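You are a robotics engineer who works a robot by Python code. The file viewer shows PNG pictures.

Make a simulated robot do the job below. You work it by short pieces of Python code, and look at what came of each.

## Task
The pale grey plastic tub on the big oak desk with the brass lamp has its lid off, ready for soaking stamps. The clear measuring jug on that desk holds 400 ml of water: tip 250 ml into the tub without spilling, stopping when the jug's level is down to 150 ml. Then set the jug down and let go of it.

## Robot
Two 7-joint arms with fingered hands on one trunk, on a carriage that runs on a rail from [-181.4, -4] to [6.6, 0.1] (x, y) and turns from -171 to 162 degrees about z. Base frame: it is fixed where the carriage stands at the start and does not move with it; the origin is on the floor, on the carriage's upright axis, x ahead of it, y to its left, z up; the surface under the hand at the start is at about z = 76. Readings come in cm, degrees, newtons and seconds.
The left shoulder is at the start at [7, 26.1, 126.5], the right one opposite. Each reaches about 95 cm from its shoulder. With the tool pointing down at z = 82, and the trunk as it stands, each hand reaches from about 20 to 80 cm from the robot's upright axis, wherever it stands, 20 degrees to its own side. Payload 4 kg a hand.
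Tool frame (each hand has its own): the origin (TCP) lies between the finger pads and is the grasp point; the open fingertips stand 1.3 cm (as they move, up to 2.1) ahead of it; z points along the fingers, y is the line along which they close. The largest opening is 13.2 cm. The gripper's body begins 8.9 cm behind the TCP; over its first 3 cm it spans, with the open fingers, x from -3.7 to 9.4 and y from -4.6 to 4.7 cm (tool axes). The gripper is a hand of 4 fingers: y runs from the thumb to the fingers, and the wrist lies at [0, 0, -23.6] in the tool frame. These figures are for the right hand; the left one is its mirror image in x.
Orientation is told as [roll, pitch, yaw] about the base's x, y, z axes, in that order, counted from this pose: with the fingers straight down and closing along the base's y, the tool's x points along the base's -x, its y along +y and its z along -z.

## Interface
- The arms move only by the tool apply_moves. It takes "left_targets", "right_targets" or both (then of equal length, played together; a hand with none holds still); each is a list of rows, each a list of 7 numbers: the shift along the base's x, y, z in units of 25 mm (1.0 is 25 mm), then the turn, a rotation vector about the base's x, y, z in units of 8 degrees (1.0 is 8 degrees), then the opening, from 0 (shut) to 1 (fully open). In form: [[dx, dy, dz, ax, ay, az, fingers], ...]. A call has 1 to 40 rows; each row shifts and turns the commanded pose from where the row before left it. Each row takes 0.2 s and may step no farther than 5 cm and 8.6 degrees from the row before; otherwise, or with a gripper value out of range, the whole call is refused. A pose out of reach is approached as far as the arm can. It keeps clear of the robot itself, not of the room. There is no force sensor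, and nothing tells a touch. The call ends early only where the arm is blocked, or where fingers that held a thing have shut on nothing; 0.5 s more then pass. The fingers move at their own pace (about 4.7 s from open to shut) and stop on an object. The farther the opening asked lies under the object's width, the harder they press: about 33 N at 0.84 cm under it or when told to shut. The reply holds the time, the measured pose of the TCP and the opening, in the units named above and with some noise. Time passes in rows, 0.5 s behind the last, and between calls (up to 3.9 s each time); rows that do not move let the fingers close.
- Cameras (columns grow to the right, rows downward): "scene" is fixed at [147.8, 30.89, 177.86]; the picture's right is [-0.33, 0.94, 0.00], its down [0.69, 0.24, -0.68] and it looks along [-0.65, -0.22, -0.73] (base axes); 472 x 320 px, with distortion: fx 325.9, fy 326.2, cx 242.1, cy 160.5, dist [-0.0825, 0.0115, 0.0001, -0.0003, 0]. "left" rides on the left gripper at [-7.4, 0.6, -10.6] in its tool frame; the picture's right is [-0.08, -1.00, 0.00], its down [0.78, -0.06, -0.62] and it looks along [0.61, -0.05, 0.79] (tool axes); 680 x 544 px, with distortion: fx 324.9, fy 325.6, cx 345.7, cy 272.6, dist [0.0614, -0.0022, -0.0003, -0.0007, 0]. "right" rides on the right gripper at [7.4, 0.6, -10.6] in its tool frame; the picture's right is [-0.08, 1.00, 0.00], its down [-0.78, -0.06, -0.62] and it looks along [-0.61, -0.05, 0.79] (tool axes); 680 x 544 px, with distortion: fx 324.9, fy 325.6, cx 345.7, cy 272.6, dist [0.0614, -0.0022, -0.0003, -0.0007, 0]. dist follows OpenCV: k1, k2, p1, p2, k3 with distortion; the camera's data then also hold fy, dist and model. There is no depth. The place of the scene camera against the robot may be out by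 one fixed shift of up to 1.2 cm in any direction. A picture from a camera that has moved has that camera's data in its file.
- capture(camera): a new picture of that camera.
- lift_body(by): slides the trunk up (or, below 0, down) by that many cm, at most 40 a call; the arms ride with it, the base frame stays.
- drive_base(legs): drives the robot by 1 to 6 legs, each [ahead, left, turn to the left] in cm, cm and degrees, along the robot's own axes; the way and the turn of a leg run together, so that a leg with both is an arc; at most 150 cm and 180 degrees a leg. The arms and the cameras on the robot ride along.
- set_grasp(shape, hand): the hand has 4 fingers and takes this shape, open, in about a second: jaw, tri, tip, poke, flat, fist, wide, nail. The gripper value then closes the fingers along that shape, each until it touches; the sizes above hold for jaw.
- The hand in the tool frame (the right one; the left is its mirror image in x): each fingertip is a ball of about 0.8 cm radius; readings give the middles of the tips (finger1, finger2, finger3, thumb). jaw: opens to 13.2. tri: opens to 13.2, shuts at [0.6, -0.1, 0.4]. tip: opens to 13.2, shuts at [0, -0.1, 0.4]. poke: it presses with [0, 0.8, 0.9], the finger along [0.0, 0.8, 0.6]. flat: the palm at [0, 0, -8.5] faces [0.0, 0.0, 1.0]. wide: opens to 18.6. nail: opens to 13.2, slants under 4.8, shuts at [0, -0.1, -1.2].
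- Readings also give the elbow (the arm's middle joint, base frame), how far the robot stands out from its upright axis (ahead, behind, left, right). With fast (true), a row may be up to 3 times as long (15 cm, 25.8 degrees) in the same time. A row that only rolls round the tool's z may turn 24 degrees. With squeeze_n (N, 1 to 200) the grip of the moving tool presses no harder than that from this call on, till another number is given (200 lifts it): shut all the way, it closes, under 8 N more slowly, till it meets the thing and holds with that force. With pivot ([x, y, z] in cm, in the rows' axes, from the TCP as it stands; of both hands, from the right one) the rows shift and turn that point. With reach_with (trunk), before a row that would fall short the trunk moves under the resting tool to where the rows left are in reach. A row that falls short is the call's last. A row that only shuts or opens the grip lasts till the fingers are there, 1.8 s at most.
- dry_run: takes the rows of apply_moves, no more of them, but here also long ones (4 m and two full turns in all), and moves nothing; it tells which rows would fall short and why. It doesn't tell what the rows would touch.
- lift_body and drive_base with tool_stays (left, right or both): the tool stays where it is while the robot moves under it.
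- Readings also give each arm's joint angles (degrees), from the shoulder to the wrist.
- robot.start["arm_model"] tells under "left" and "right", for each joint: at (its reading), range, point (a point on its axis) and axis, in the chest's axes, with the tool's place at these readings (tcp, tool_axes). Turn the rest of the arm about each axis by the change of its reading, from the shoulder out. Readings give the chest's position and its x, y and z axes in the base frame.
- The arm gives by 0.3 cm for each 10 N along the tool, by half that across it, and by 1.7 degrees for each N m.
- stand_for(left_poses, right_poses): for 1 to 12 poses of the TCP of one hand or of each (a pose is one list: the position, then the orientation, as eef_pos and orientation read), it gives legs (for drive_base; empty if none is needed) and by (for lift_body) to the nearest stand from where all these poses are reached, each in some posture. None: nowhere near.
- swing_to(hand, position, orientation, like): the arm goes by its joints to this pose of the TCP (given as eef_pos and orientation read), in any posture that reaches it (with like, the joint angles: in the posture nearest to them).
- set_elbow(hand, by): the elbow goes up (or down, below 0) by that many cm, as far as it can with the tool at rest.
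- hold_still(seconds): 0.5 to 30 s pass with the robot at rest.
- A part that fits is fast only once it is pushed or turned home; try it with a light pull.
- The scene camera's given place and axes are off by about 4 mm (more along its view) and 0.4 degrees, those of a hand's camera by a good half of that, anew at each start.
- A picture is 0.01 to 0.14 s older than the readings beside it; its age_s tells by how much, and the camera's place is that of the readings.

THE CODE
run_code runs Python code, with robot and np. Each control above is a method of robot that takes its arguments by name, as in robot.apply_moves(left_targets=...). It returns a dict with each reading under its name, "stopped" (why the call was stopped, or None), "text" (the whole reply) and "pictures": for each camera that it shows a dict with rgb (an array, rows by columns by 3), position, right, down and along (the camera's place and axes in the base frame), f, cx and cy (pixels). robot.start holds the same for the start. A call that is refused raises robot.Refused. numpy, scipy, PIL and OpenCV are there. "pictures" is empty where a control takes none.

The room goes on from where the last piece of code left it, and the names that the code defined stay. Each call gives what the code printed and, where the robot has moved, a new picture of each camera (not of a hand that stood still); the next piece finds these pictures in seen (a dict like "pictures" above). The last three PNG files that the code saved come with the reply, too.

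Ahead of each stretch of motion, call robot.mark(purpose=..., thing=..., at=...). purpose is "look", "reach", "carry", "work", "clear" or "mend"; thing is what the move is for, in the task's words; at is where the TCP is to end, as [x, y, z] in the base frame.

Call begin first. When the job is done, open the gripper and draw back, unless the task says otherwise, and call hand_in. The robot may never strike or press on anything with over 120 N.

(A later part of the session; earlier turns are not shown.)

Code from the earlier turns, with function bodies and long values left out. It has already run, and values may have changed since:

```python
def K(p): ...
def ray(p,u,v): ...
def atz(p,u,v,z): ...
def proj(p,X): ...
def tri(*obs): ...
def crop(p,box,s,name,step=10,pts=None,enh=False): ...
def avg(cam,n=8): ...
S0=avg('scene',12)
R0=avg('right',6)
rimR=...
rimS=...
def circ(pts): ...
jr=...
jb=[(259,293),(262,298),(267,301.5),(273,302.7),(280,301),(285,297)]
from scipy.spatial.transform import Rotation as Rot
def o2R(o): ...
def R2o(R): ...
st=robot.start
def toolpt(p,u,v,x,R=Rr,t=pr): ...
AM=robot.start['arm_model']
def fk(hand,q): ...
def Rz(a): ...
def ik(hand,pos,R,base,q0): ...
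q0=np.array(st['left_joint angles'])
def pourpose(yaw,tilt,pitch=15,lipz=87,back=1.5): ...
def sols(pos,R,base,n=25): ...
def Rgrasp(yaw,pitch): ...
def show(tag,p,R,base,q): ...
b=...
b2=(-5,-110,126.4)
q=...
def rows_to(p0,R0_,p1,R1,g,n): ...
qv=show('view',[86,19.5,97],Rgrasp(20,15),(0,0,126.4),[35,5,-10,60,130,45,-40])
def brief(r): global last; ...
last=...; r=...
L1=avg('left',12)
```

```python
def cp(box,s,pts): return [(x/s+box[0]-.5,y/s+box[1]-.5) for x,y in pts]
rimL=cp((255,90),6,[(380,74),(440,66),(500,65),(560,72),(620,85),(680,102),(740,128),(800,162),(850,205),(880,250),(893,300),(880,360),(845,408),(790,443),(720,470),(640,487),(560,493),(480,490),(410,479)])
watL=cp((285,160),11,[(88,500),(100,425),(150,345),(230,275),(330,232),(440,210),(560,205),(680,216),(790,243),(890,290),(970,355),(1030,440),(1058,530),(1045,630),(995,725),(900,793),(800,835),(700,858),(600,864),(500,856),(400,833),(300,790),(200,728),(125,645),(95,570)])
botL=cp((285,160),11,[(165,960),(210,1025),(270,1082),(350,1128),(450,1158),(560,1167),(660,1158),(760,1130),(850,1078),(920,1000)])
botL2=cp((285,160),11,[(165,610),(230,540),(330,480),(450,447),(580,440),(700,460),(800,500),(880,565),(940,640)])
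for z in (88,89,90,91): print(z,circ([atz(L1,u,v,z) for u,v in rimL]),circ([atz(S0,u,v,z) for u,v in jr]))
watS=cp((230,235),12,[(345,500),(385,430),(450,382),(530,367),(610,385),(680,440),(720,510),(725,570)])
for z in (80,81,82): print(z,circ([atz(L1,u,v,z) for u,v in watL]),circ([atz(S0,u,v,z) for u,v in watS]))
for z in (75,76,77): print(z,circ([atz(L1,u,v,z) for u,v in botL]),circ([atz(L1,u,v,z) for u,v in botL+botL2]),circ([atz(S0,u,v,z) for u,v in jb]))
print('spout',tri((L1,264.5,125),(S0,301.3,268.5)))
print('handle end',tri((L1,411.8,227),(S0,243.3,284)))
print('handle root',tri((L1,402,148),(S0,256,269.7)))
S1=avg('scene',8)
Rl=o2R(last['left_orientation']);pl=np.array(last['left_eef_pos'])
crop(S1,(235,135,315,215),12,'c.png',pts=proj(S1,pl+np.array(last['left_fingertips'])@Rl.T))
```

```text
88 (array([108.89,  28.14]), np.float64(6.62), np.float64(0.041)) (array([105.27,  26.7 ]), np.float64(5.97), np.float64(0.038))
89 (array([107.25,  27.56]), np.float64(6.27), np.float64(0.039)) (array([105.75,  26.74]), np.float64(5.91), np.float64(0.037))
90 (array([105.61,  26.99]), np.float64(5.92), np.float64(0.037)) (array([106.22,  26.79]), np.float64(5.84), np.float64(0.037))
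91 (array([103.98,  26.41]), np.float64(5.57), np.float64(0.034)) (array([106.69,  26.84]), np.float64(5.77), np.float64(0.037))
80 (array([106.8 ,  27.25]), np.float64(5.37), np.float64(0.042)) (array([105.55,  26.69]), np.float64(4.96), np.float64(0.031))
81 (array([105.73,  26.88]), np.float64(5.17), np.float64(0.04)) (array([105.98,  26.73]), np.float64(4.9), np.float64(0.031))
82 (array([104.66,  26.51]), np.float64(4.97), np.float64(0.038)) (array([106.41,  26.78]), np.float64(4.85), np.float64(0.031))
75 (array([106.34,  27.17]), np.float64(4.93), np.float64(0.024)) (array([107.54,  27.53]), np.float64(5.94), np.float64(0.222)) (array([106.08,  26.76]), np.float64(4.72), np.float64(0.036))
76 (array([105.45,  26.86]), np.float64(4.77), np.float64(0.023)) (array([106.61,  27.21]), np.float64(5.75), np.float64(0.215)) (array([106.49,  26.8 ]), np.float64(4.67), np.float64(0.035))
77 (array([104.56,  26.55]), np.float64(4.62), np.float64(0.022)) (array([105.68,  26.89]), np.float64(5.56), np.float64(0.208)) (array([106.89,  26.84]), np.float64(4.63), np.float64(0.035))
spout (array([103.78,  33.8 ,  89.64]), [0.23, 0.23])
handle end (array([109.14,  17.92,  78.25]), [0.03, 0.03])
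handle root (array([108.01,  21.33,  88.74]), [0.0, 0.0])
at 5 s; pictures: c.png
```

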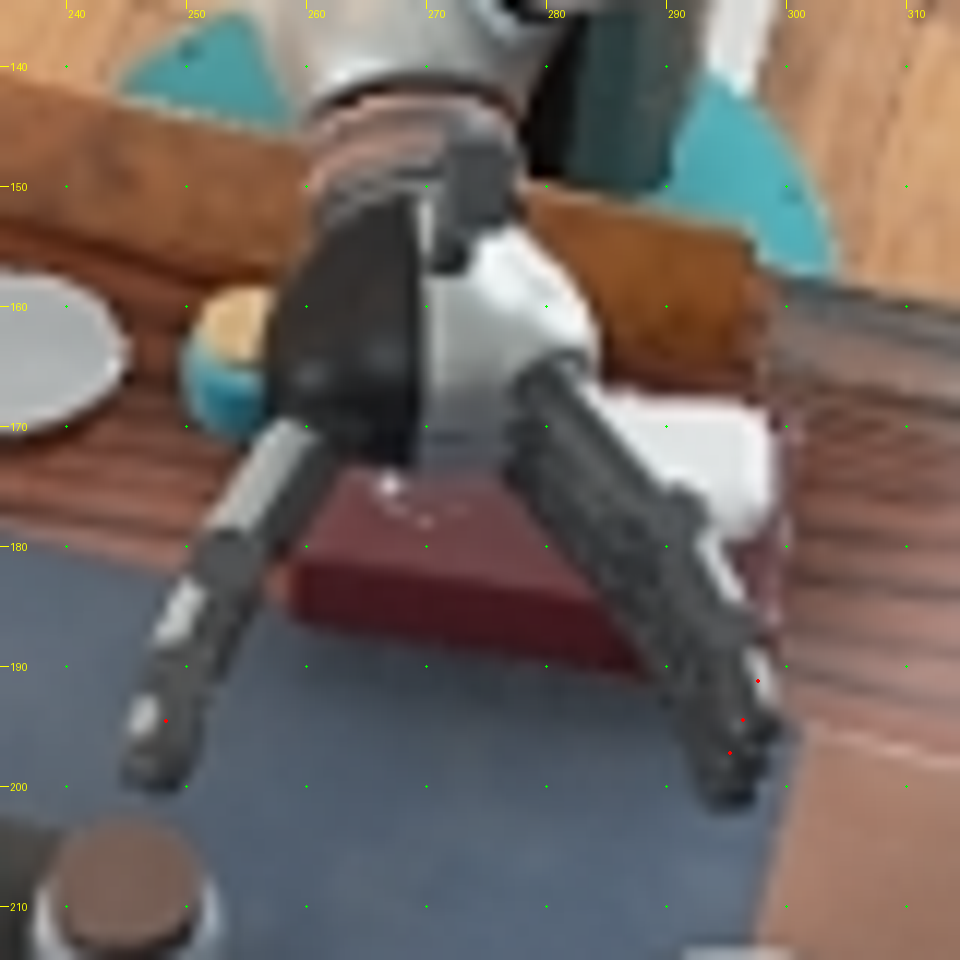

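```python
DS=-0.8*S0['down']+0.1*S0['right']
def fixS(p): p=dict(p);p['position']=np.array(robot.start['pictures']['scene']['position'])+DS;return p
S0c=fixS(S0)
print('spout',tri((L1,264.5,125),(S0c,301.3,268.5)),'handle end',tri((L1,411.8,227),(S0c,243.3,284)))
for z in (84.2,84.6,85): print(z,circ([atz(R0,u,v,z) for u,v in rimR]),circ([atz(S0c,u,v,z) for u,v in rimS]))
JC=np.array([105.4,26.85,76.05]);JY=19.
def onplane(p,u,v,P0,n):
    o,d=ray(p,u,v);return o+d*((P0-o)@n)/(d@n)
for nm,u,v in [('in top',429,168),('out top',439.5,168),('in mid',417,198),('out mid',427.5,199),('in low',408,223),('out low',416.5,226),('body',392.5,180),('body',379,222),('bodyL',287.5,190),('bodyL',295,237),('spout',264.3,125),('sp',272,139),('sp',277,150),('sp',281,162)]:
    print(nm,(Rz(JY).T@(onplane(L1,u,v,JC,Rz(JY)[:,0])-JC)).round(2))
r=robot.drive_base(legs=[[6.3,0.14,0],[0,0,-45]],tool_stays='left');print(r['text']);last=r
```

```text
spout (array([103.2 ,  33.58,  90.02]), [0.08, 0.08]) handle end (array([108.55,  17.86,  78.8 ]), [0.07, 0.07])
84.2 (array([ 71.32, -58.08]), np.float64(4.66), np.float64(0.044)) (array([ 70.66, -58.38]), np.float64(4.58), np.float64(0.097))
84.6 (array([ 71.04, -57.83]), np.float64(4.61), np.float64(0.043)) (array([ 70.99, -58.  ]), np.float64(4.56), np.float64(0.097))
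85 (array([ 70.75, -57.59]), np.float64(4.56), np.float64(0.043)) (array([ 71.31, -57.62]), np.float64(4.54), np.float64(0.097))
in top [-0.   -9.14 11.18]
out top [  0.   -10.18  11.28]
in mid [-0.   -8.92  7.29]
out mid [ -0.   -10.11   7.27]
in low [-0.   -8.82  3.43]
out low [-0.   -9.95  3.04]
body [ 0.   -5.75  9.38]
body [-0.   -5.31  3.2 ]
bodyL [0.   5.53 6.83]
bodyL [-0.    5.07 -0.68]
spout [-0.    7.15 14.05]
sp [-0.    6.6  12.74]
sp [-0.    6.23 11.63]
sp [ 0.    5.95 10.32]
time_s: 13.6
left_eef_pos: [86.38, 18.21, 97.0]
left_orientation: [-0.5, -74.7, 19.5]
left_gripper_width: 13.18
left_shape: jaw
left_fingertips: [[-2.29, 7.42, 0.43], [0.0, 7.38, 0.53], [2.27, 7.39, 0.54], [-0.01, -7.62, 0.38]]
left_joint angles: [-14.5, 23.6, 35.7, 122.7, 158.6, 65.4, -43.6]
left_elbow: [37.57, 29.37, 93.48]
right_eef_pos: [16.72, -61.61, 111.78]
right_orientation: [0.0, 0.1, -45.9]
right_gripper_width: 13.18
right_shape: jaw
right_fingertips: [[2.16, 7.4, 0.44], [0.04, 7.37, 0.49], [-2.32, 7.43, 0.51], [-0.05, -7.5, 0.36]]
right_joint angles: [77.9, 58.4, -58.6, 96.9, -94.1, 111.6, 126.0]
right_elbow: [-14.75, -59.86, 123.41]
trunk travel left (down, up): [-74.3, 19.7]
robot x, y, heading: [6.01, 0.23, -45.8]
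stands out: [60.8, 150.8, 75.4, 161.3]
chest position: [6.38, 0.09, 126.47]
chest axes: [[0.6958, -0.7182, 0.0001], [0.7182, 0.6958, -0.0004], [0.0002, 0.0003, 1.0]]
at 14 s; pictures: scene, right, left
```

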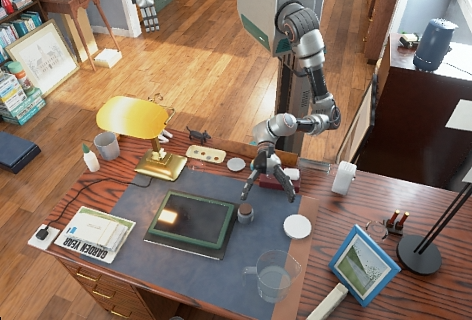

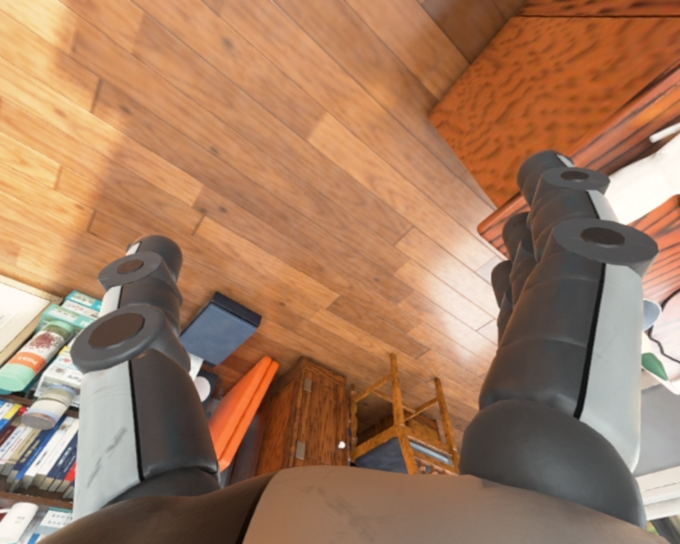

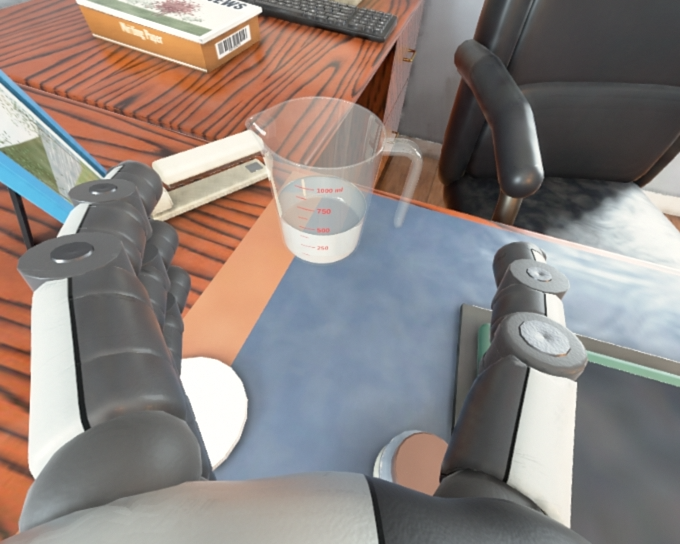

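```python
def cur(): return np.array(last['left_eef_pos']),o2R(last['left_orientation'])
def ease(n): 
    t=np.arange(1,n+1)/n; return t*t*(3-2*t)
def rows_from(poses,p0,R0_):
    rows=[]
    for p,R,g in poses:
        d=(np.array(p)-p0)/2.5;r=Rot.from_matrix(R@R0_.T).as_rotvec(degrees=True)/8
        rows.append([*map(float,d),*map(float,r),float(g)]);p0=np.array(p,float);R0_=R
    return rows
def line(p0,R0_,p1,R1,g,n):
    rv=Rot.from_matrix(R1@R0_.T).as_rotvec()
    return [(p0+(np.array(p1)-p0)*s,Rot.from_rotvec(rv*s).as_matrix()@R0_,g) for s in ease(n)]
fw=Rz(JY)[:,0];lf=Rz(JY)[:,1]
G=np.r_[JC[:2],82.7]+0.4*fw+0.12*lf;RG=Rgrasp(JY,15)
PRE=G-6.5*fw+[0,0,1.0]
p,R=cur()
rows=rows_from(line(p,R,PRE,RG,0.965,10),p,R)
print(robot.dry_run(left_targets=rows+rows_from(line(PRE,RG,G,RG,0.965,6),PRE,RG))['text'])
r=robot.apply_moves(left_targets=rows);brief(r)
L2=avg('left',8)
def ring(c,r,n=72): a=np.linspace(0,2*np.pi,n,endpoint=False);return np.c_[c[0]+r*np.cos(a),c[1]+r*np.sin(a),np.full(n,c[2])]
pts=np.vstack([ring(JC,4.76),ring(JC+[0,0,5.25],5.11),ring(JC+[0,0,14.05],5.87)]+[JC-k*lf+[0,0,h] for k in (8.9,10.1) for h in range(3,12)])
crop(L2,(0,0,680,544),2,'a.png',step=50,pts=proj(L2,pts))
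```

```text
every row is in reach
left fingertips at the last pose, as now bent (base frame): [[104.3, 34.4, 84.8], [103.8, 34.2, 82.6], [103.2, 34.0, 80.4], [108.5, 20.0, 82.6]]
{'stopped': None, 'time_s': 16.0, 'left_eef_pos': [99.66, 24.88, 83.76], 'left_orientation': [-0.5, -75.0, 19.4], 'left_gripper_width': 12.6, 'left_joint angles': [-2.2, 30.8, 33.1, 79.1, 150.1, 36.2, -30.3], 'left_elbow': [45.74, 26.52, 95.25], 'robot x, y, heading': [6.01, 0.23, -45.8], 'chest position': [6.34, 0.05, 126.47]}
at 16 s; pictures: scene, left, a.png
```

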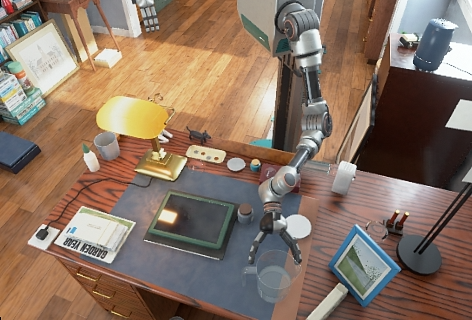

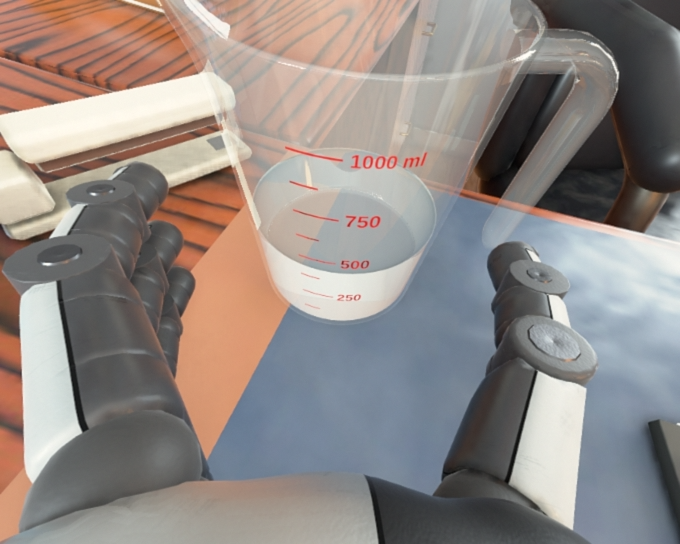

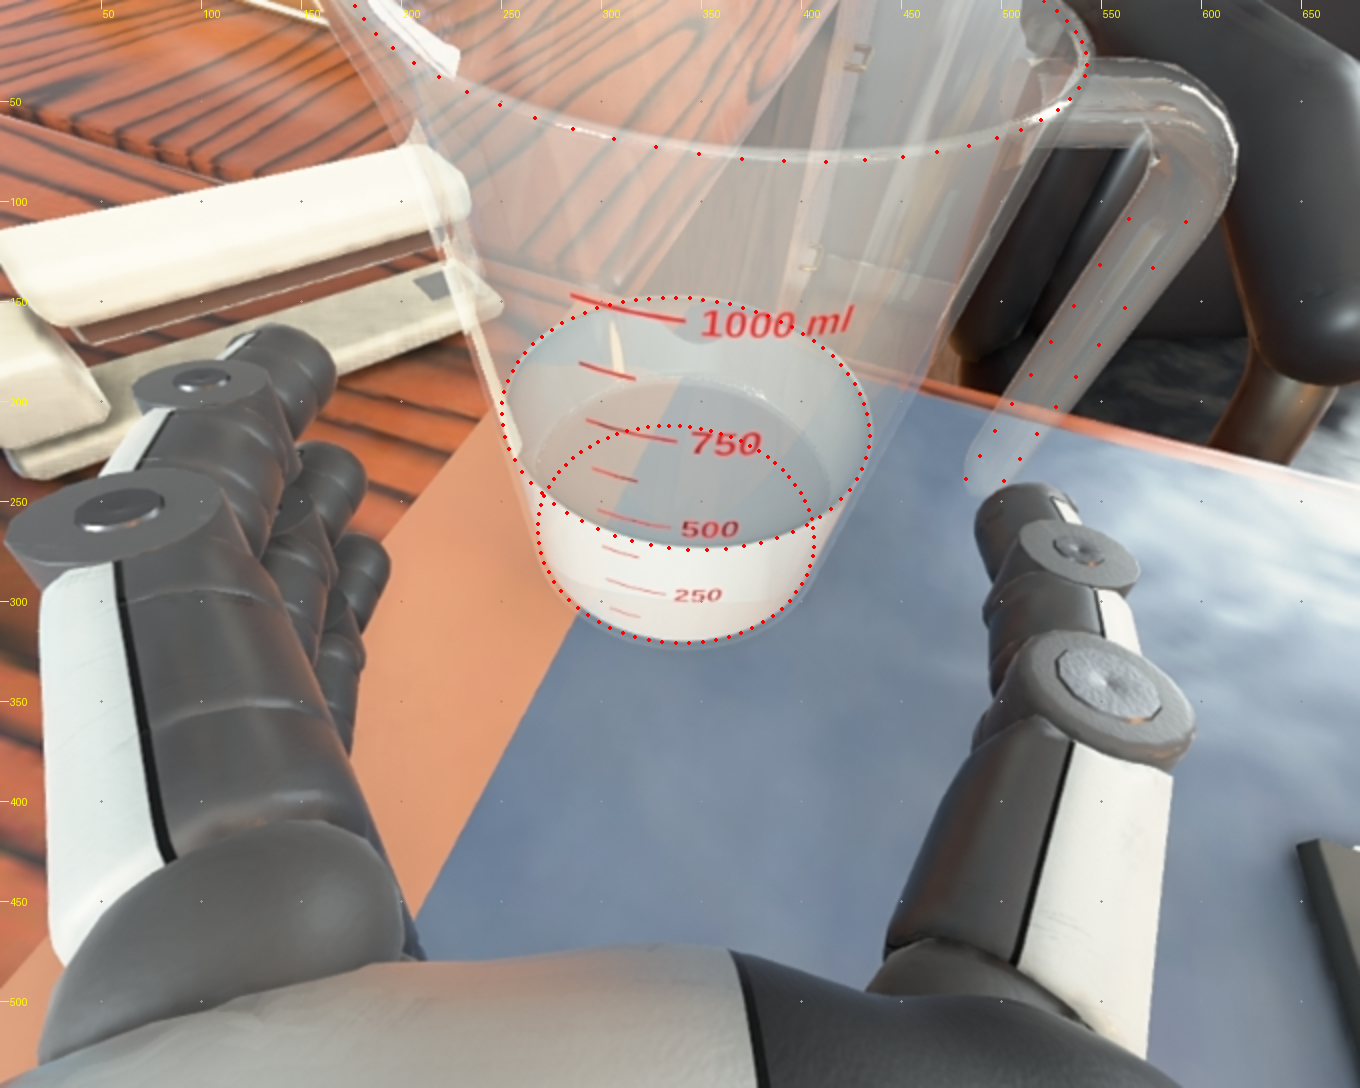

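```python
poses=line(PRE,RG,G,RG,0.965,6)+[(G,RG,0.965),(G,RG,0.0),(G,RG,0.0)]
r=robot.apply_moves(left_targets=rows_from(poses,PRE,RG),squeeze_n=28);brief(r);print(r['left_fingertips'])
L3=avg('left',8)
crop(L3,(0,0,680,544),2,'a.png',step=50,pts=proj(L3,pts))
```

```text
{'stopped': None, 'time_s': 19.1, 'left_eef_pos': [105.79, 26.97, 82.69], 'left_orientation': [-0.7, -75.0, 19.6], 'left_gripper_width': 10.54, 'left_joint angles': [8.9, 36.3, 30.9, 59.5, 145.9, 26.9, -27.2], 'left_elbow': [51.51, 24.18, 98.06], 'robot x, y, heading': [6.02, 0.23, -45.8], 'chest position': [6.39, 0.06, 126.47]}
[[-2.21, 6.17, 0.46], [0.03, 5.97, 0.46], [2.34, 5.83, 0.53], [-0.04, -6.43, 0.39]]
at 19 s; pictures: scene, left, a.png
```

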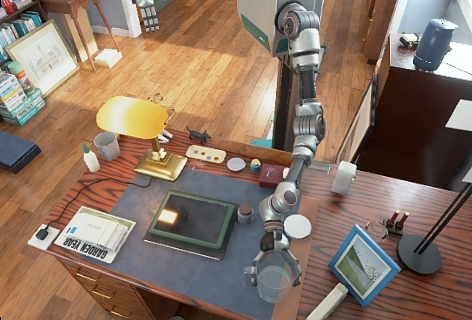

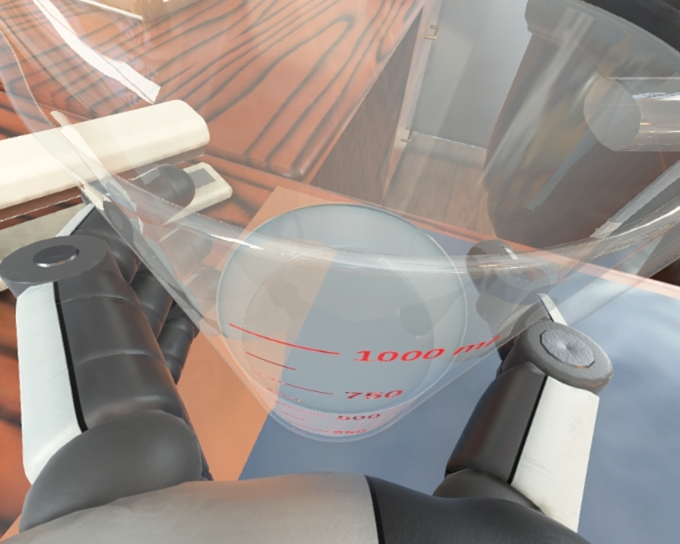

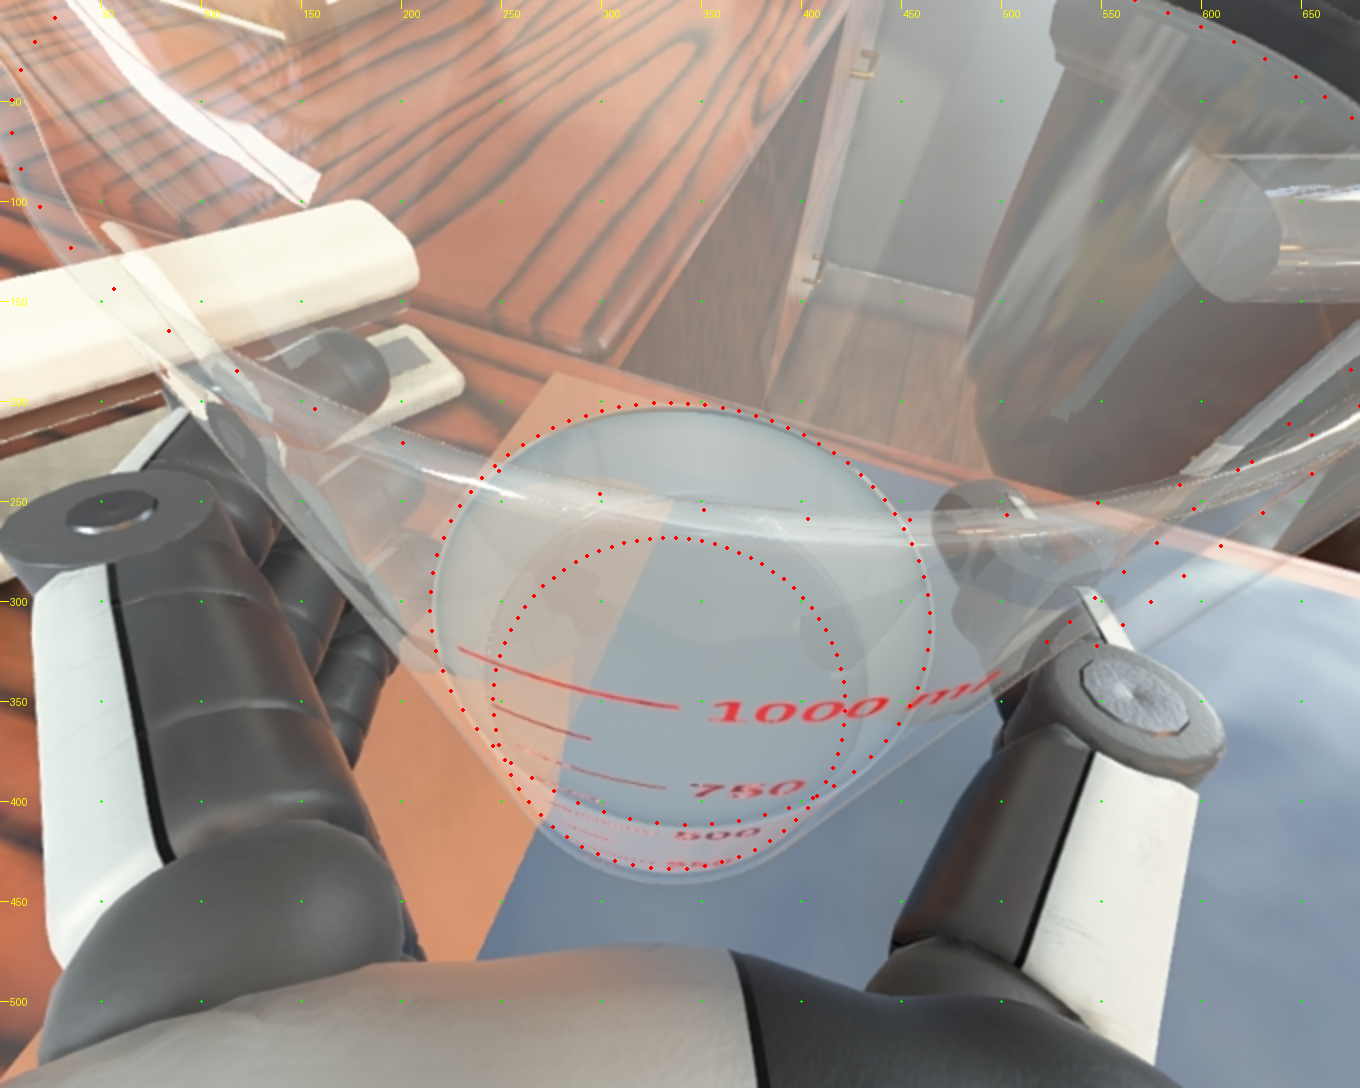

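```python
TUB=np.array([71.0,-57.9]);ZR=84.6
LIPt=RG.T@(JC+7.05*lf+[0,0,14.05]-G);print(LIPt)
def pourpose(yaw,tilt,lipz=87,back=1.5):
    s=Rz(yaw)@[0,1,0];ax=np.cross([0,0,1],s);R=Rot.from_rotvec(ax*np.radians(tilt)).as_matrix()@Rgrasp(yaw,15)
    return np.r_[TUB,lipz]-back*s-R@LIPt,R
b1=(6.4,-45.9,126.5);b2=(-6,-115,124)
def rel(p,R,b2,b1=b1):
    M=Rz(b1[1]-b2[1]);return M@(p-[b2[0],0,b2[2]])+[b1[0],0,b1[2]],M@R
UP=np.array([102,36,109.]);RU=Rgrasp(55,15)
n=15;s=ease(n);s2=np.clip((s-0.25)/0.75,0,1)**1.4
lift=[(np.r_[G[:2]+(UP-G)[:2]*b,G[2]+(UP-G)[2]*a],Rgrasp(JY+(55-JY)*b,15),0) for a,b in zip(s,s2)]
q=last['left_joint angles']
for p,R,g in lift[2::3]: q=show('lift',p,R,b1,q)
print('after turn',rel(UP,RU,b1,b2)[0])
pp=[]
for t,lz,bk in ((0,112,4),(15,102,3),(35,93,2),(55,88,1.5),(65,87,1.5),(80,87,1.5)):
    p,R=pourpose(0,t,lz,bk);q=show('pour%d'%t,p,R,b2,q);pp.append((*rel(p,R,b2),0))
print(robot.dry_run(left_targets=rows_from(lift+pp,G,RG))['text'])
```

```text
[-7.0443235   6.93       -2.30163126]
lift (6.4, -45.9, 126.5) [  6.  38.  30.  65. 152.  31. -31.] 0.0 elb [51. 26. 99.] wr [84. 20. 92.] fork [ 85.  25. 100.]
lift (6.4, -45.9, 126.5) [  3.  41.  32.  74. 160.  41. -36.] 0.0 elb [ 51.  28. 100.] wr [84. 19. 98.] fork [ 84.  26. 106.]
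lift (6.4, -45.9, 126.5) [  7.  42.  35.  83. 156.  59. -38.] 0.0 elb [ 53.  28. 101.] wr [ 85.  18. 106.] fork [ 83.  24. 113.]
lift (6.4, -45.9, 126.5) [ 15.  45.  34.  84. 148.  74. -39.] 0.0 elb [ 56.  26. 103.] wr [ 87.  17. 112.] fork [ 84.  23. 120.]
lift (6.4, -45.9, 126.5) [ 19.  46.  33.  82. 144.  80. -39.] 0.0 elb [ 58.  25. 104.] wr [ 89.  17. 115.] fork [ 85.  23. 123.]
after turn [ 61.73551381 -76.46737977 106.5       ]
pour0 (-6, -115, 124) [ 15.  50.  41.  74. 139.  80. -33.] 0.0 elb [ 38. -37. 103.] wr [ 49. -69. 111.] fork [ 51. -63. 119.]
pour15 (-6, -115, 124) [ 13.  44.  44.  69. 135.  70. -12.] 0.0 elb [ 36. -36. 100.] wr [ 49. -68. 103.] fork [ 51. -63. 111.]
pour35 (-6, -115, 124) [ 12.  39.  46.  65. 129.  59.  13.] 0.0 elb [ 34. -35.  98.] wr [ 49. -66.  96.] fork [ 51. -63. 105.]
pour55 (-6, -115, 124) [ 11.  36.  50.  66. 123.  51.  35.] 0.0 elb [ 33. -34.  96.] wr [ 49. -64.  93.] fork [ 51. -61. 102.]
pour65 (-6, -115, 124) [ 10.  34.  51.  69. 121.  49.  45.] 0.0 elb [ 32. -33.  95.] wr [ 49. -63.  93.] fork [ 50. -60. 102.]
pour80 (-6, -115, 124) [  8.  31.  55.  74. 119.  46.  57.] 0.0 elb [ 31. -32.  94.] wr [ 49. -62.  94.] fork [ 50. -58. 103.]
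every row is in reach
left fingertips at the last pose, as now bent (base frame): [[94.8, 50.2, 89.4], [96.7, 48.8, 89.2], [98.6, 47.5, 89.0], [98.7, 48.0, 101.4]]
at 19 s; pictures: scene
```

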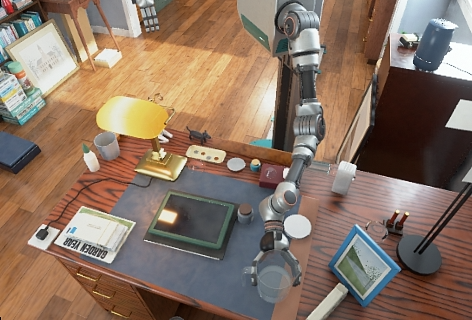

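```python
robot.mark(purpose="carry",thing="clear measuring jug",at=[float(x) for x in pourpose(0,15,102,3)[0]])
r=robot.apply_moves(left_targets=rows_from(lift,G,RG));brief(r);print(r['left_fingertips'])
L4=avg('left',8)
crop(L4,(190,180,520,460),4,'a.png',step=20);crop(L3,(190,180,520,460),4,'b.png',step=20)
```

```text
{'stopped': None, 'time_s': 23.2, 'left_eef_pos': [101.91, 35.92, 109.07], 'left_orientation': [1.0, -75.4, 54.1], 'left_gripper_width': 10.48, 'left_joint angles': [19.4, 45.6, 33.1, 82.7, 143.1, 79.6, -39.4], 'left_elbow': [57.28, 24.8, 104.0], 'robot x, y, heading': [6.01, 0.23, -45.8], 'chest position': [6.47, 0.18, 126.65]}
[[-2.21, 6.17, 0.46], [0.03, 5.97, 0.46], [2.34, 5.83, 0.53], [-0.04, -6.43, 0.39]]
at 23 s; pictures: scene, left, a.png, b.png
```

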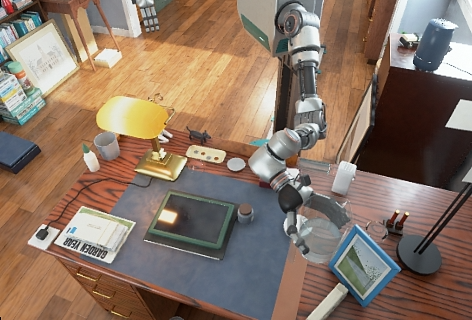

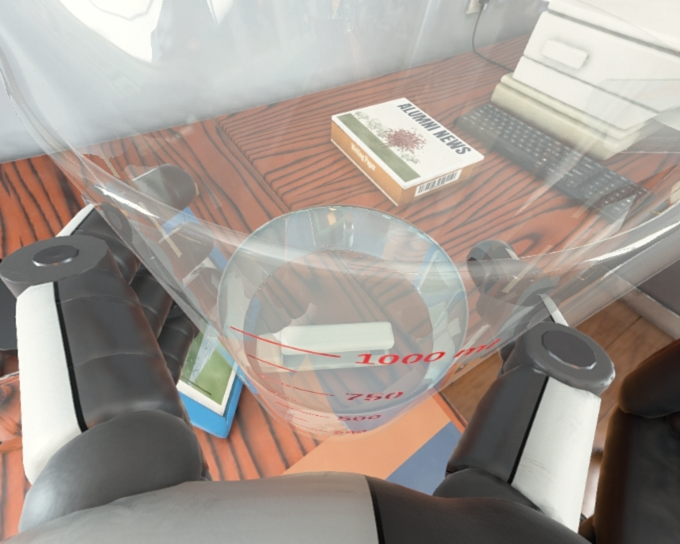

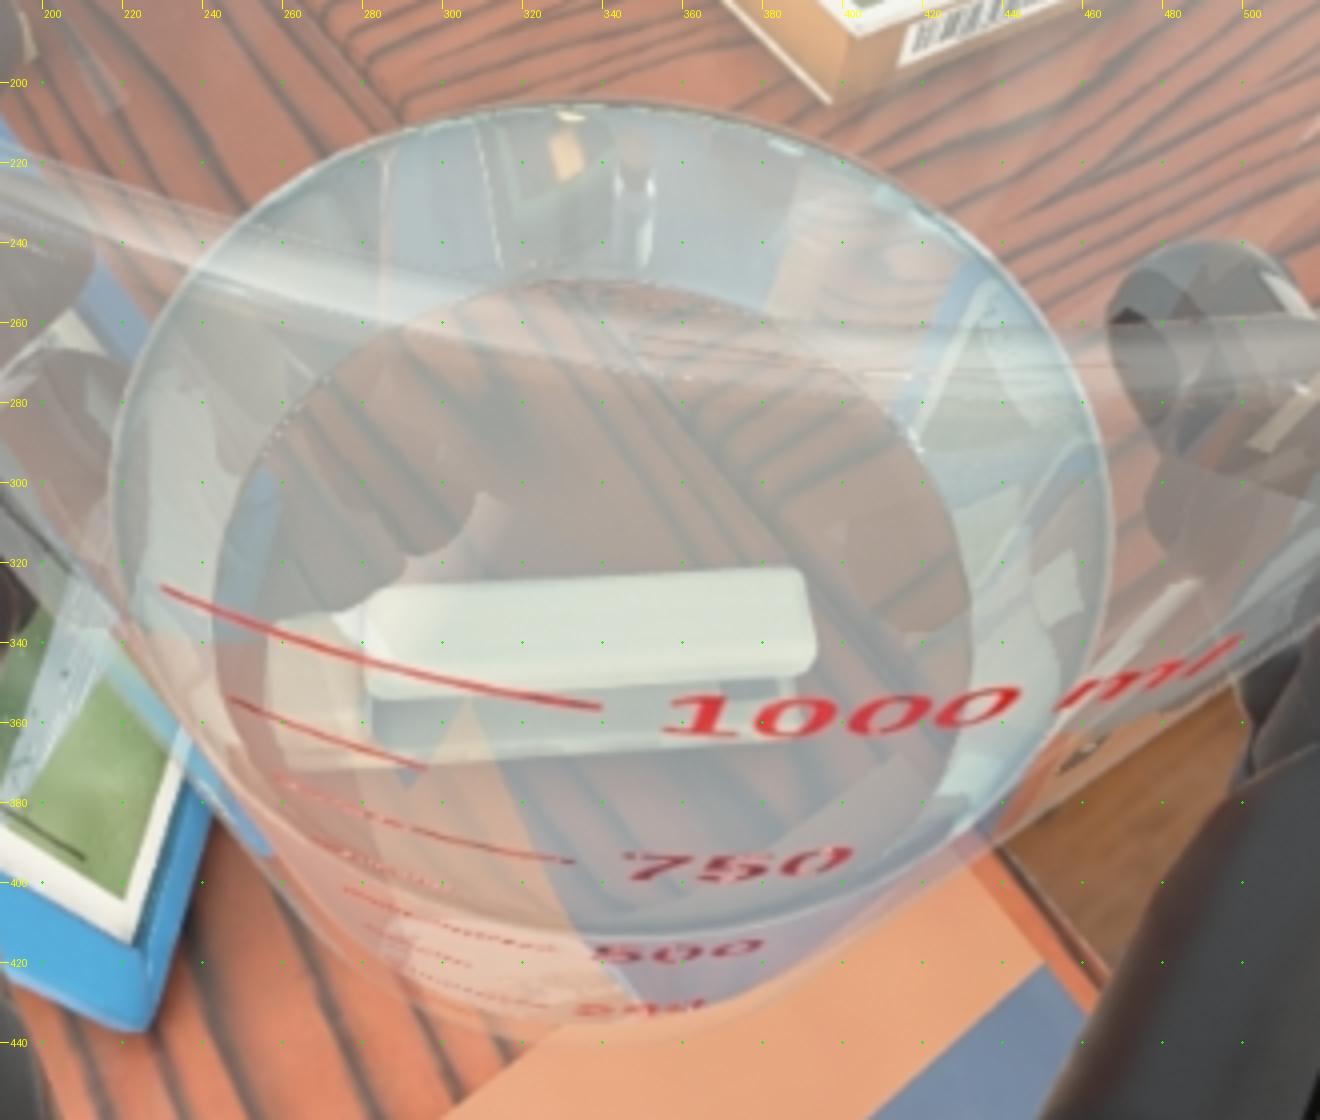

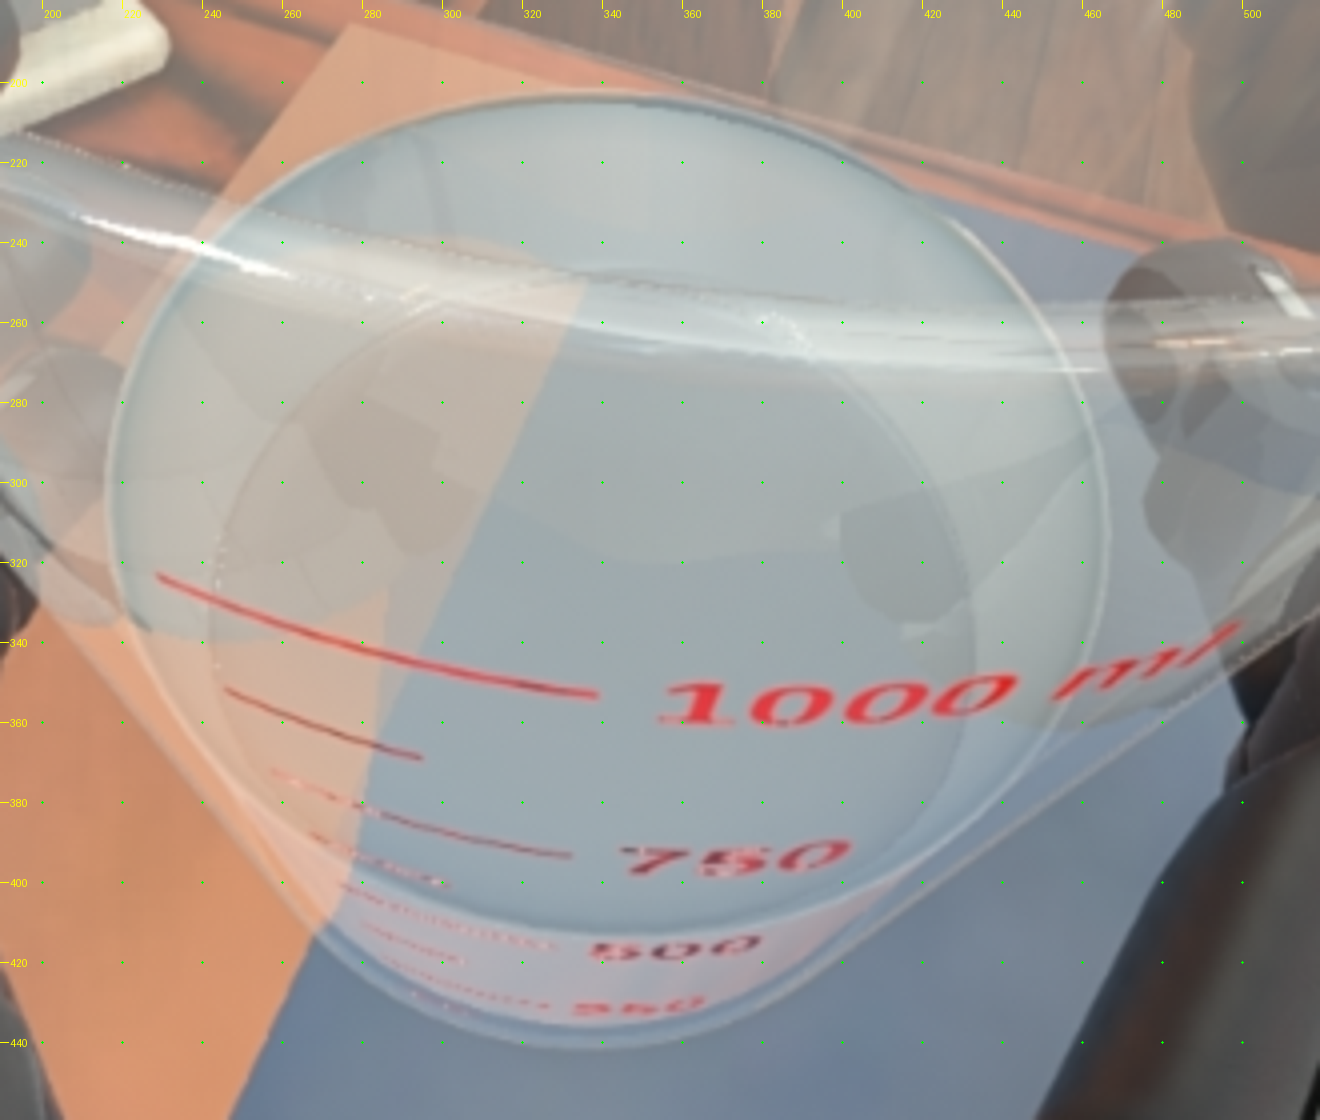

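```python
r=robot.lift_body(by=18);brief(r)
if r['stopped'] is None and r['left_eef_pos'][2]>125:
    x,y,h=r['robot x, y, heading']
    d=Rz(h).T@np.array([-12.4,-0.27,0])
    r=robot.drive_base(legs=[[float(d[0]),float(d[1]),-68.0]]);brief(r);print(r['text'][:200])
```

```text
{'stopped': None, 'time_s': 25.9, 'left_eef_pos': [101.93, 35.81, 126.94], 'left_orientation': [-0.2, -75.0, 55.2], 'left_gripper_width': 10.48, 'left_joint angles': [19.5, 45.4, 33.3, 82.7, 143.2, 79.5, -39.4], 'left_elbow': [57.46, 24.79, 121.77], 'robot x, y, heading': [6.01, 0.23, -45.8], 'chest position': [6.47, 0.17, 144.53]}
{'stopped': None, 'time_s': 29.5, 'left_eef_pos': [65.71, -75.48, 126.9], 'left_orientation': [-0.3, -74.9, -13.0], 'left_gripper_width': 10.48, 'left_joint angles': [19.5, 45.4, 33.3, 82.7, 143.2, 79.6, -39.4], 'left_elbow': [38.5, -38.18, 121.8], 'robot x, y, heading': [-3.74, -0.15, -114.2], 'chest position': [-3.3, -0.16, 144.51]}
time_s: 29.5
left_eef_pos: [65.71, -75.48, 126.9]
left_orientation: [-0.3, -74.9, -13.0]
left_gripper_width: 10.48
left_shape: jaw
left_fingertips: [[-2.21, 6.17, 0.46], [0.03, 5.97, 0.46], [2.34, 5.8
at 30 s; pictures: scene, right, left
```

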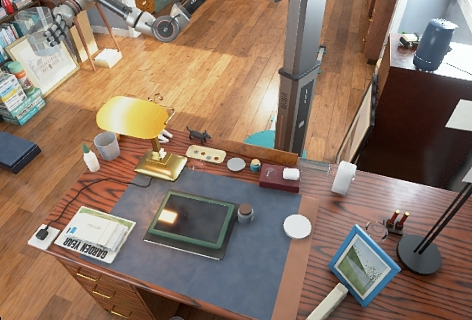

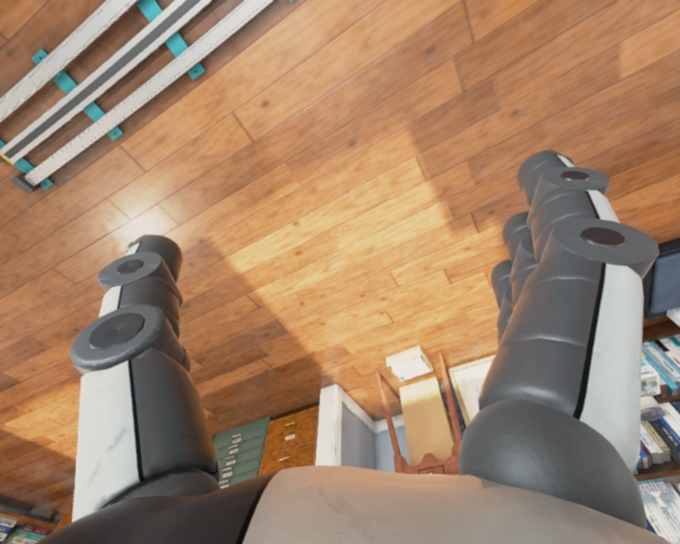

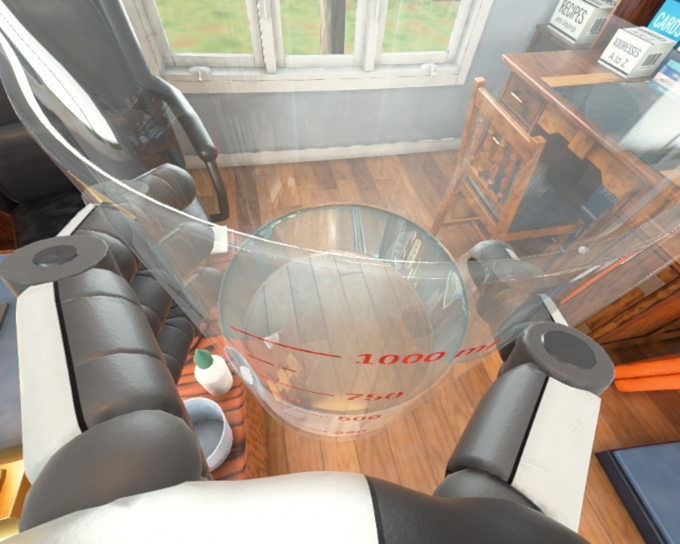

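```python
L5=avg('left',8)
crop(L5,(165,335,265,485),8,'a.png',pts=proj(L5,np.vstack([ring([*TUB,ZR],4.6),[[80.6,-59.8,90]]])))
print('glue',tri((S0c,82.7,142.7),(R0,197.5,341)),'antlers',tri((S0c,158,96),(R0,287,132)),tri((S0c,149,99),(R0,233,139)))
RB0,SL,H=4.76,0.0667,14.05
zz=(np.arange(400)+.5)*H/400
def vol(n,d):  # volume of cavity with n.x<d, jug frame
    r=RB0+SL*zz;m=max(np.hypot(n[0],n[1]),1e-6);a=np.clip((d-n[2]*zz)/m/r,-1,1)
    return float((r*r*(np.arccos(-a)+a*np.sqrt(1-a*a))).sum()*H/400)
def keep(t,rl,zl=H):
    t=np.radians(t);n=np.array([0,-np.sin(t),np.cos(t)]);return vol(n,n@[0,rl,zl])
for t in range(56,84,2): print(t,[round(keep(t,rl)) for rl in (5.7,6.3,6.9)])
```

```text
glue (array([ 80.54, -59.68,  90.18]), [0.09, 0.09]) antlers (array([ 50.94, -40.04,  96.92]), [0.4, 0.4]) (array([ 51.64, -44.74,  94.76]), [0.24, 0.24])
56 [464, 395, 331]
58 [420, 351, 287]
60 [376, 308, 246]
62 [334, 267, 207]
64 [293, 228, 171]
66 [255, 191, 138]
68 [218, 157, 108]
70 [183, 126, 80]
72 [150, 97, 56]
74 [120, 71, 36]
76 [92, 48, 19]
78 [66, 28, 7]
80 [44, 13, 1]
82 [24, 3, 0]
at 30 s; pictures: a.png
```

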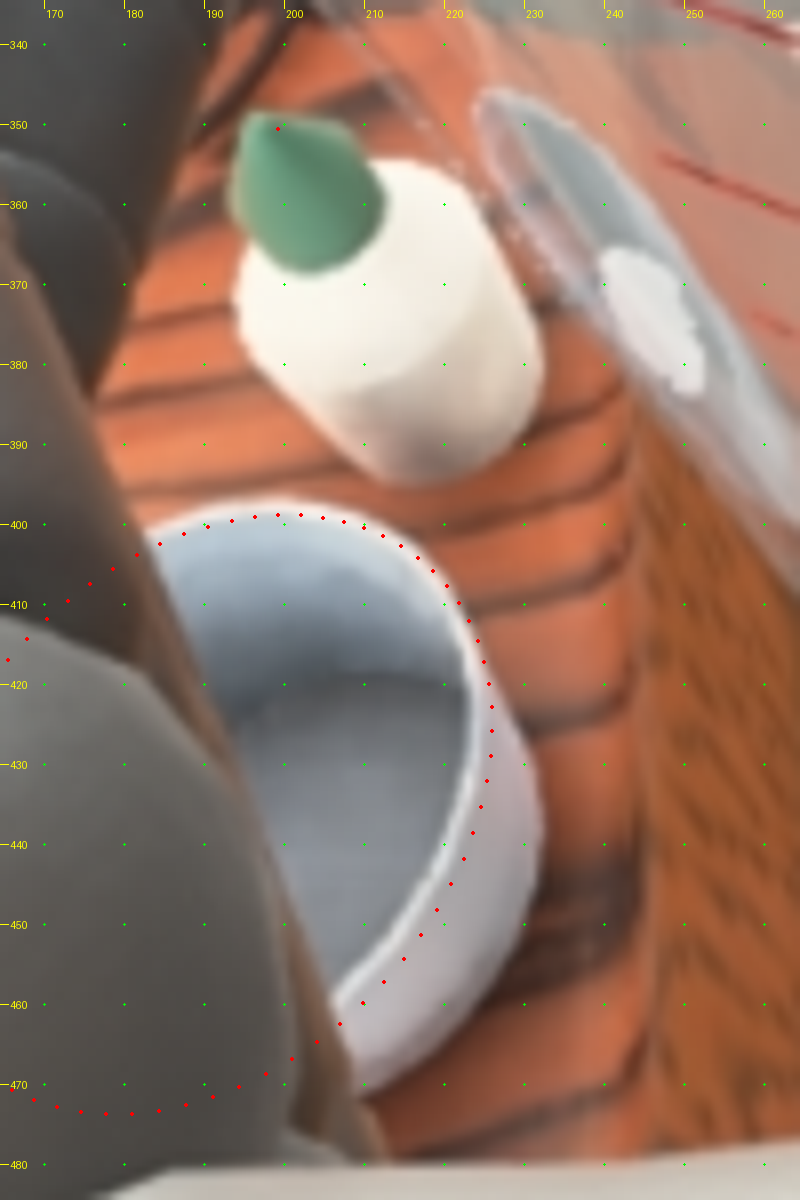

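```python
TUB=np.array([71.15,-57.75]);PY=5.
JOt=RG.T@(JC-G);JRt=RG.T@Rz(JY)   # jug frame in tool frame
def jugpts():
    P=[]
    for z in np.linspace(-0.3,14.1,25):
        for a in np.radians(np.arange(0,360,10)):
            r=5.02+SL*z+np.interp(z,[9,10.3,11.6,12.74,14.05],[0,.25,.45,.74,1.25])*np.exp(-((a-np.pi/2)/0.45)**2)
            P.append([r*np.cos(a),r*np.sin(a),z])
    return np.array(P)@JRt.T+JOt
JP=jugpts()
FP=np.array([[x,*(np.array(a)*(1-s)+np.array(b)*s)] for x in(-2.3,0,2.3) for a,b in [((3.2,-8.8),(5.8,-4.8)),((5.8,-4.8),(6.3,-1.8)),((6.3,-1.8),(6.1,.5))] for s in np.linspace(0,1,6)])
TR=ring([*TUB,84.7],4.7);GL=np.vstack([ring([80.6,-59.7,z],r,24) for z,r in ((80,2.4),(84.5,2.4),(86.5,1.3),(88,1),(90.3,.3))])
from scipy.spatial.distance import cdist
from scipy.interpolate import PchipInterpolator
def clear(p,R):
    J=JP@R.T+p;F=FP@R.T+p
    return np.round([cdist(J,TR).min(),cdist(F,TR).min()-1.05,min(cdist(J,GL).min(),cdist(F,GL).min()-1)],1)
b2=(-3.3,-114.2,125.5)
p,R=cur();p=p-[0,0,19];RT0=Rgrasp(-13.3,15)
pe,Re=pourpose(PY,47,89.0,2.1)
def descend(p):
    out=[];n=18
    for s in ease(n):
        t=47*np.interp(s,[0,0.25,1],[0,0.08,1]);yaw=-13.3+(PY+13.3)*min(1,s*1.3)
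        R=pourpose(yaw,t)[1];out.append((p+(pe-p)*np.array([min(1,s*1.3),s,s]),R,0))
    return out
q=last['left_joint angles']
ANT=np.array([[51,-40,97],[51.6,-44.7,94.8],[51.6,-46.5,94.8],[52,-52,86]])
for p_,R_,g in descend(p)[1::2]+[(*pourpose(PY,t,lz,bk),0) for t,lz,bk in((53,88.4,2.0),(58,88,1.9),(65,87.6,1.8),(73,87.4,1.7))]:
    q,e,pts=ik('left',p_,R_,b2,np.array(q,float))
    seg=np.vstack([np.linspace(pts[3],pts[4],8),np.linspace(pts[4],pts[5],15),np.linspace(pts[5],p_,10)])
    print(p_.round(1),clear(p_,R_),q.round(0),pts[3].round(0),pts[5].round(0),cdist(seg,ANT).min(0).round(1))
```

```text
[ 66.  -75.3 107.3] [17.9 20.5 19.2] [ 19.  45.  34.  81. 143.  79. -38.] [ 39. -38. 103.] [ 44. -70. 113.] [13.3 14.8 14.8 22.8]
[ 66.8 -74.8 105.5] [16.  18.5 17.6] [ 19.  45.  34.  79. 141.  78. -34.] [ 38. -38. 102.] [ 44. -71. 112.] [13.2 14.5 14.4 22.1]
[ 68. -74. 103.] [13.4 15.6 15.5] [ 19.  44.  35.  75. 138.  76. -28.] [ 38. -38. 102.] [ 45. -71. 109.] [13.2 13.9 13.7 21.2]
[ 69.5 -73.2 100. ] [10.7 11.8 13.6] [ 19.  42.  37.  72. 134.  73. -16.] [ 37. -38. 101.] [ 47. -70. 106.] [12.9 13.  12.7 19.7]
[ 70.9 -72.2  96.9] [ 8.9  8.1 11. ] [ 19.  40.  39.  67. 130.  69.  -2.] [ 36. -38. 101.] [ 48. -70. 103.] [12.7 12.3 11.9 17.9]
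[ 72.4 -71.4  93.9] [7.3 5.3 8.3] [ 20.  40.  40.  61. 125.  65.  13.] [ 36. -38. 101.] [ 49. -70.  99.] [12.6 11.9 11.3 16.2]
[ 72.6 -70.6  91.4] [5.3 3.4 6.6] [ 19.  39.  41.  59. 122.  62.  24.] [ 36. -38. 100.] [ 50. -69.  96.] [12.2 11.2 10.5 14.3]
[ 72.6 -70.1  89.7] [3.5 1.7 5.1] [ 18.  37.  41.  58. 120.  60.  32.] [ 35. -37.  99.] [ 50. -68.  94.] [12.  10.8 10.1 12.9]
[ 72.6 -69.9  89. ] [2.7 1.  4.6] [ 17.  37.  42.  58. 119.  59.  35.] [ 35. -37.  99.] [ 49. -67.  93.] [11.9 10.7 10.  12.4]
[ 72.6 -69.7  89.5] [2.5 1.  4.3] [ 16.  36.  43.  60. 118.  58.  40.] [ 35. -36.  98.] [ 49. -67.  93.] [11.7 10.5  9.8 12.1]
[ 72.6 -69.5  90. ] [2.4 1.  4.1] [ 15.  35.  43.  62. 118.  58.  44.] [ 35. -36.  98.] [ 49. -66.  93.] [11.6 10.4  9.7 11.9]
[ 72.5 -69.1  90.8] [2.5 1.2 4. ] [ 14.  34.  45.  65. 117.  57.  50.] [ 35. -35.  97.] [ 49. -66.  93.] [11.5 10.2  9.5 11.6]
[ 72.5 -68.5  91.9] [2.7 1.5 3.9] [ 12.  33.  46.  68. 116.  56.  57.] [ 34. -34.  97.] [ 49. -65.  94.] [11.4 10.1  9.4 11.3]
at 30 s; pictures: none, as the robot has not moved
```

```python
robot.mark(purpose="carry",thing="clear measuring jug",at=[float(x) for x in pe])
r=robot.lift_body(by=-18.5);brief(r)
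if r['stopped'] is None:
    p,R=cur();pe,Re=pourpose(PY,47,89.3,2.1)
    r=robot.apply_moves(left_targets=rows_from(descend(p),p,R));brief(r);print(pe,R2o(Re))
    L6=avg('left',8);S6=fixS(avg('scene',8))
    crop(L6,(0,0,680,544),2,'a.png',step=50);crop(S6,(50,50,230,180),7,'b.png',step=20)
```

```text
{'stopped': None, 'time_s': 32.4, 'left_eef_pos': [65.44, -75.22, 108.59], 'left_orientation': [-0.4, -75.0, -12.8], 'left_gripper_width': 10.48, 'left_joint angles': [19.3, 45.4, 33.5, 82.9, 143.3, 79.7, -39.5], 'left_elbow': [38.46, -38.01, 103.38], 'robot x, y, heading': [-3.75, -0.15, -114.2], 'chest position': [-3.32, -0.26, 126.07]}
{'stopped': None, 'time_s': 36.2, 'left_eef_pos': [72.56, -70.02, 89.31], 'left_orientation': [-76.4, -41.5, 74.9], 'left_gripper_width': 10.52, 'left_joint angles': [18.6, 36.3, 42.9, 57.0, 116.8, 58.1, 34.5], 'left_elbow': [34.42, -37.25, 99.5], 'robot x, y, heading': [-3.75, -0.15, -114.2], 'chest position': [-3.32, -0.31, 126.07]}
[ 72.61511304 -69.90683343  89.32149329] [-76.43100828 -41.20535879  74.87846467]
at 37 s; pictures: scene, right, left, a.png, b.png
```

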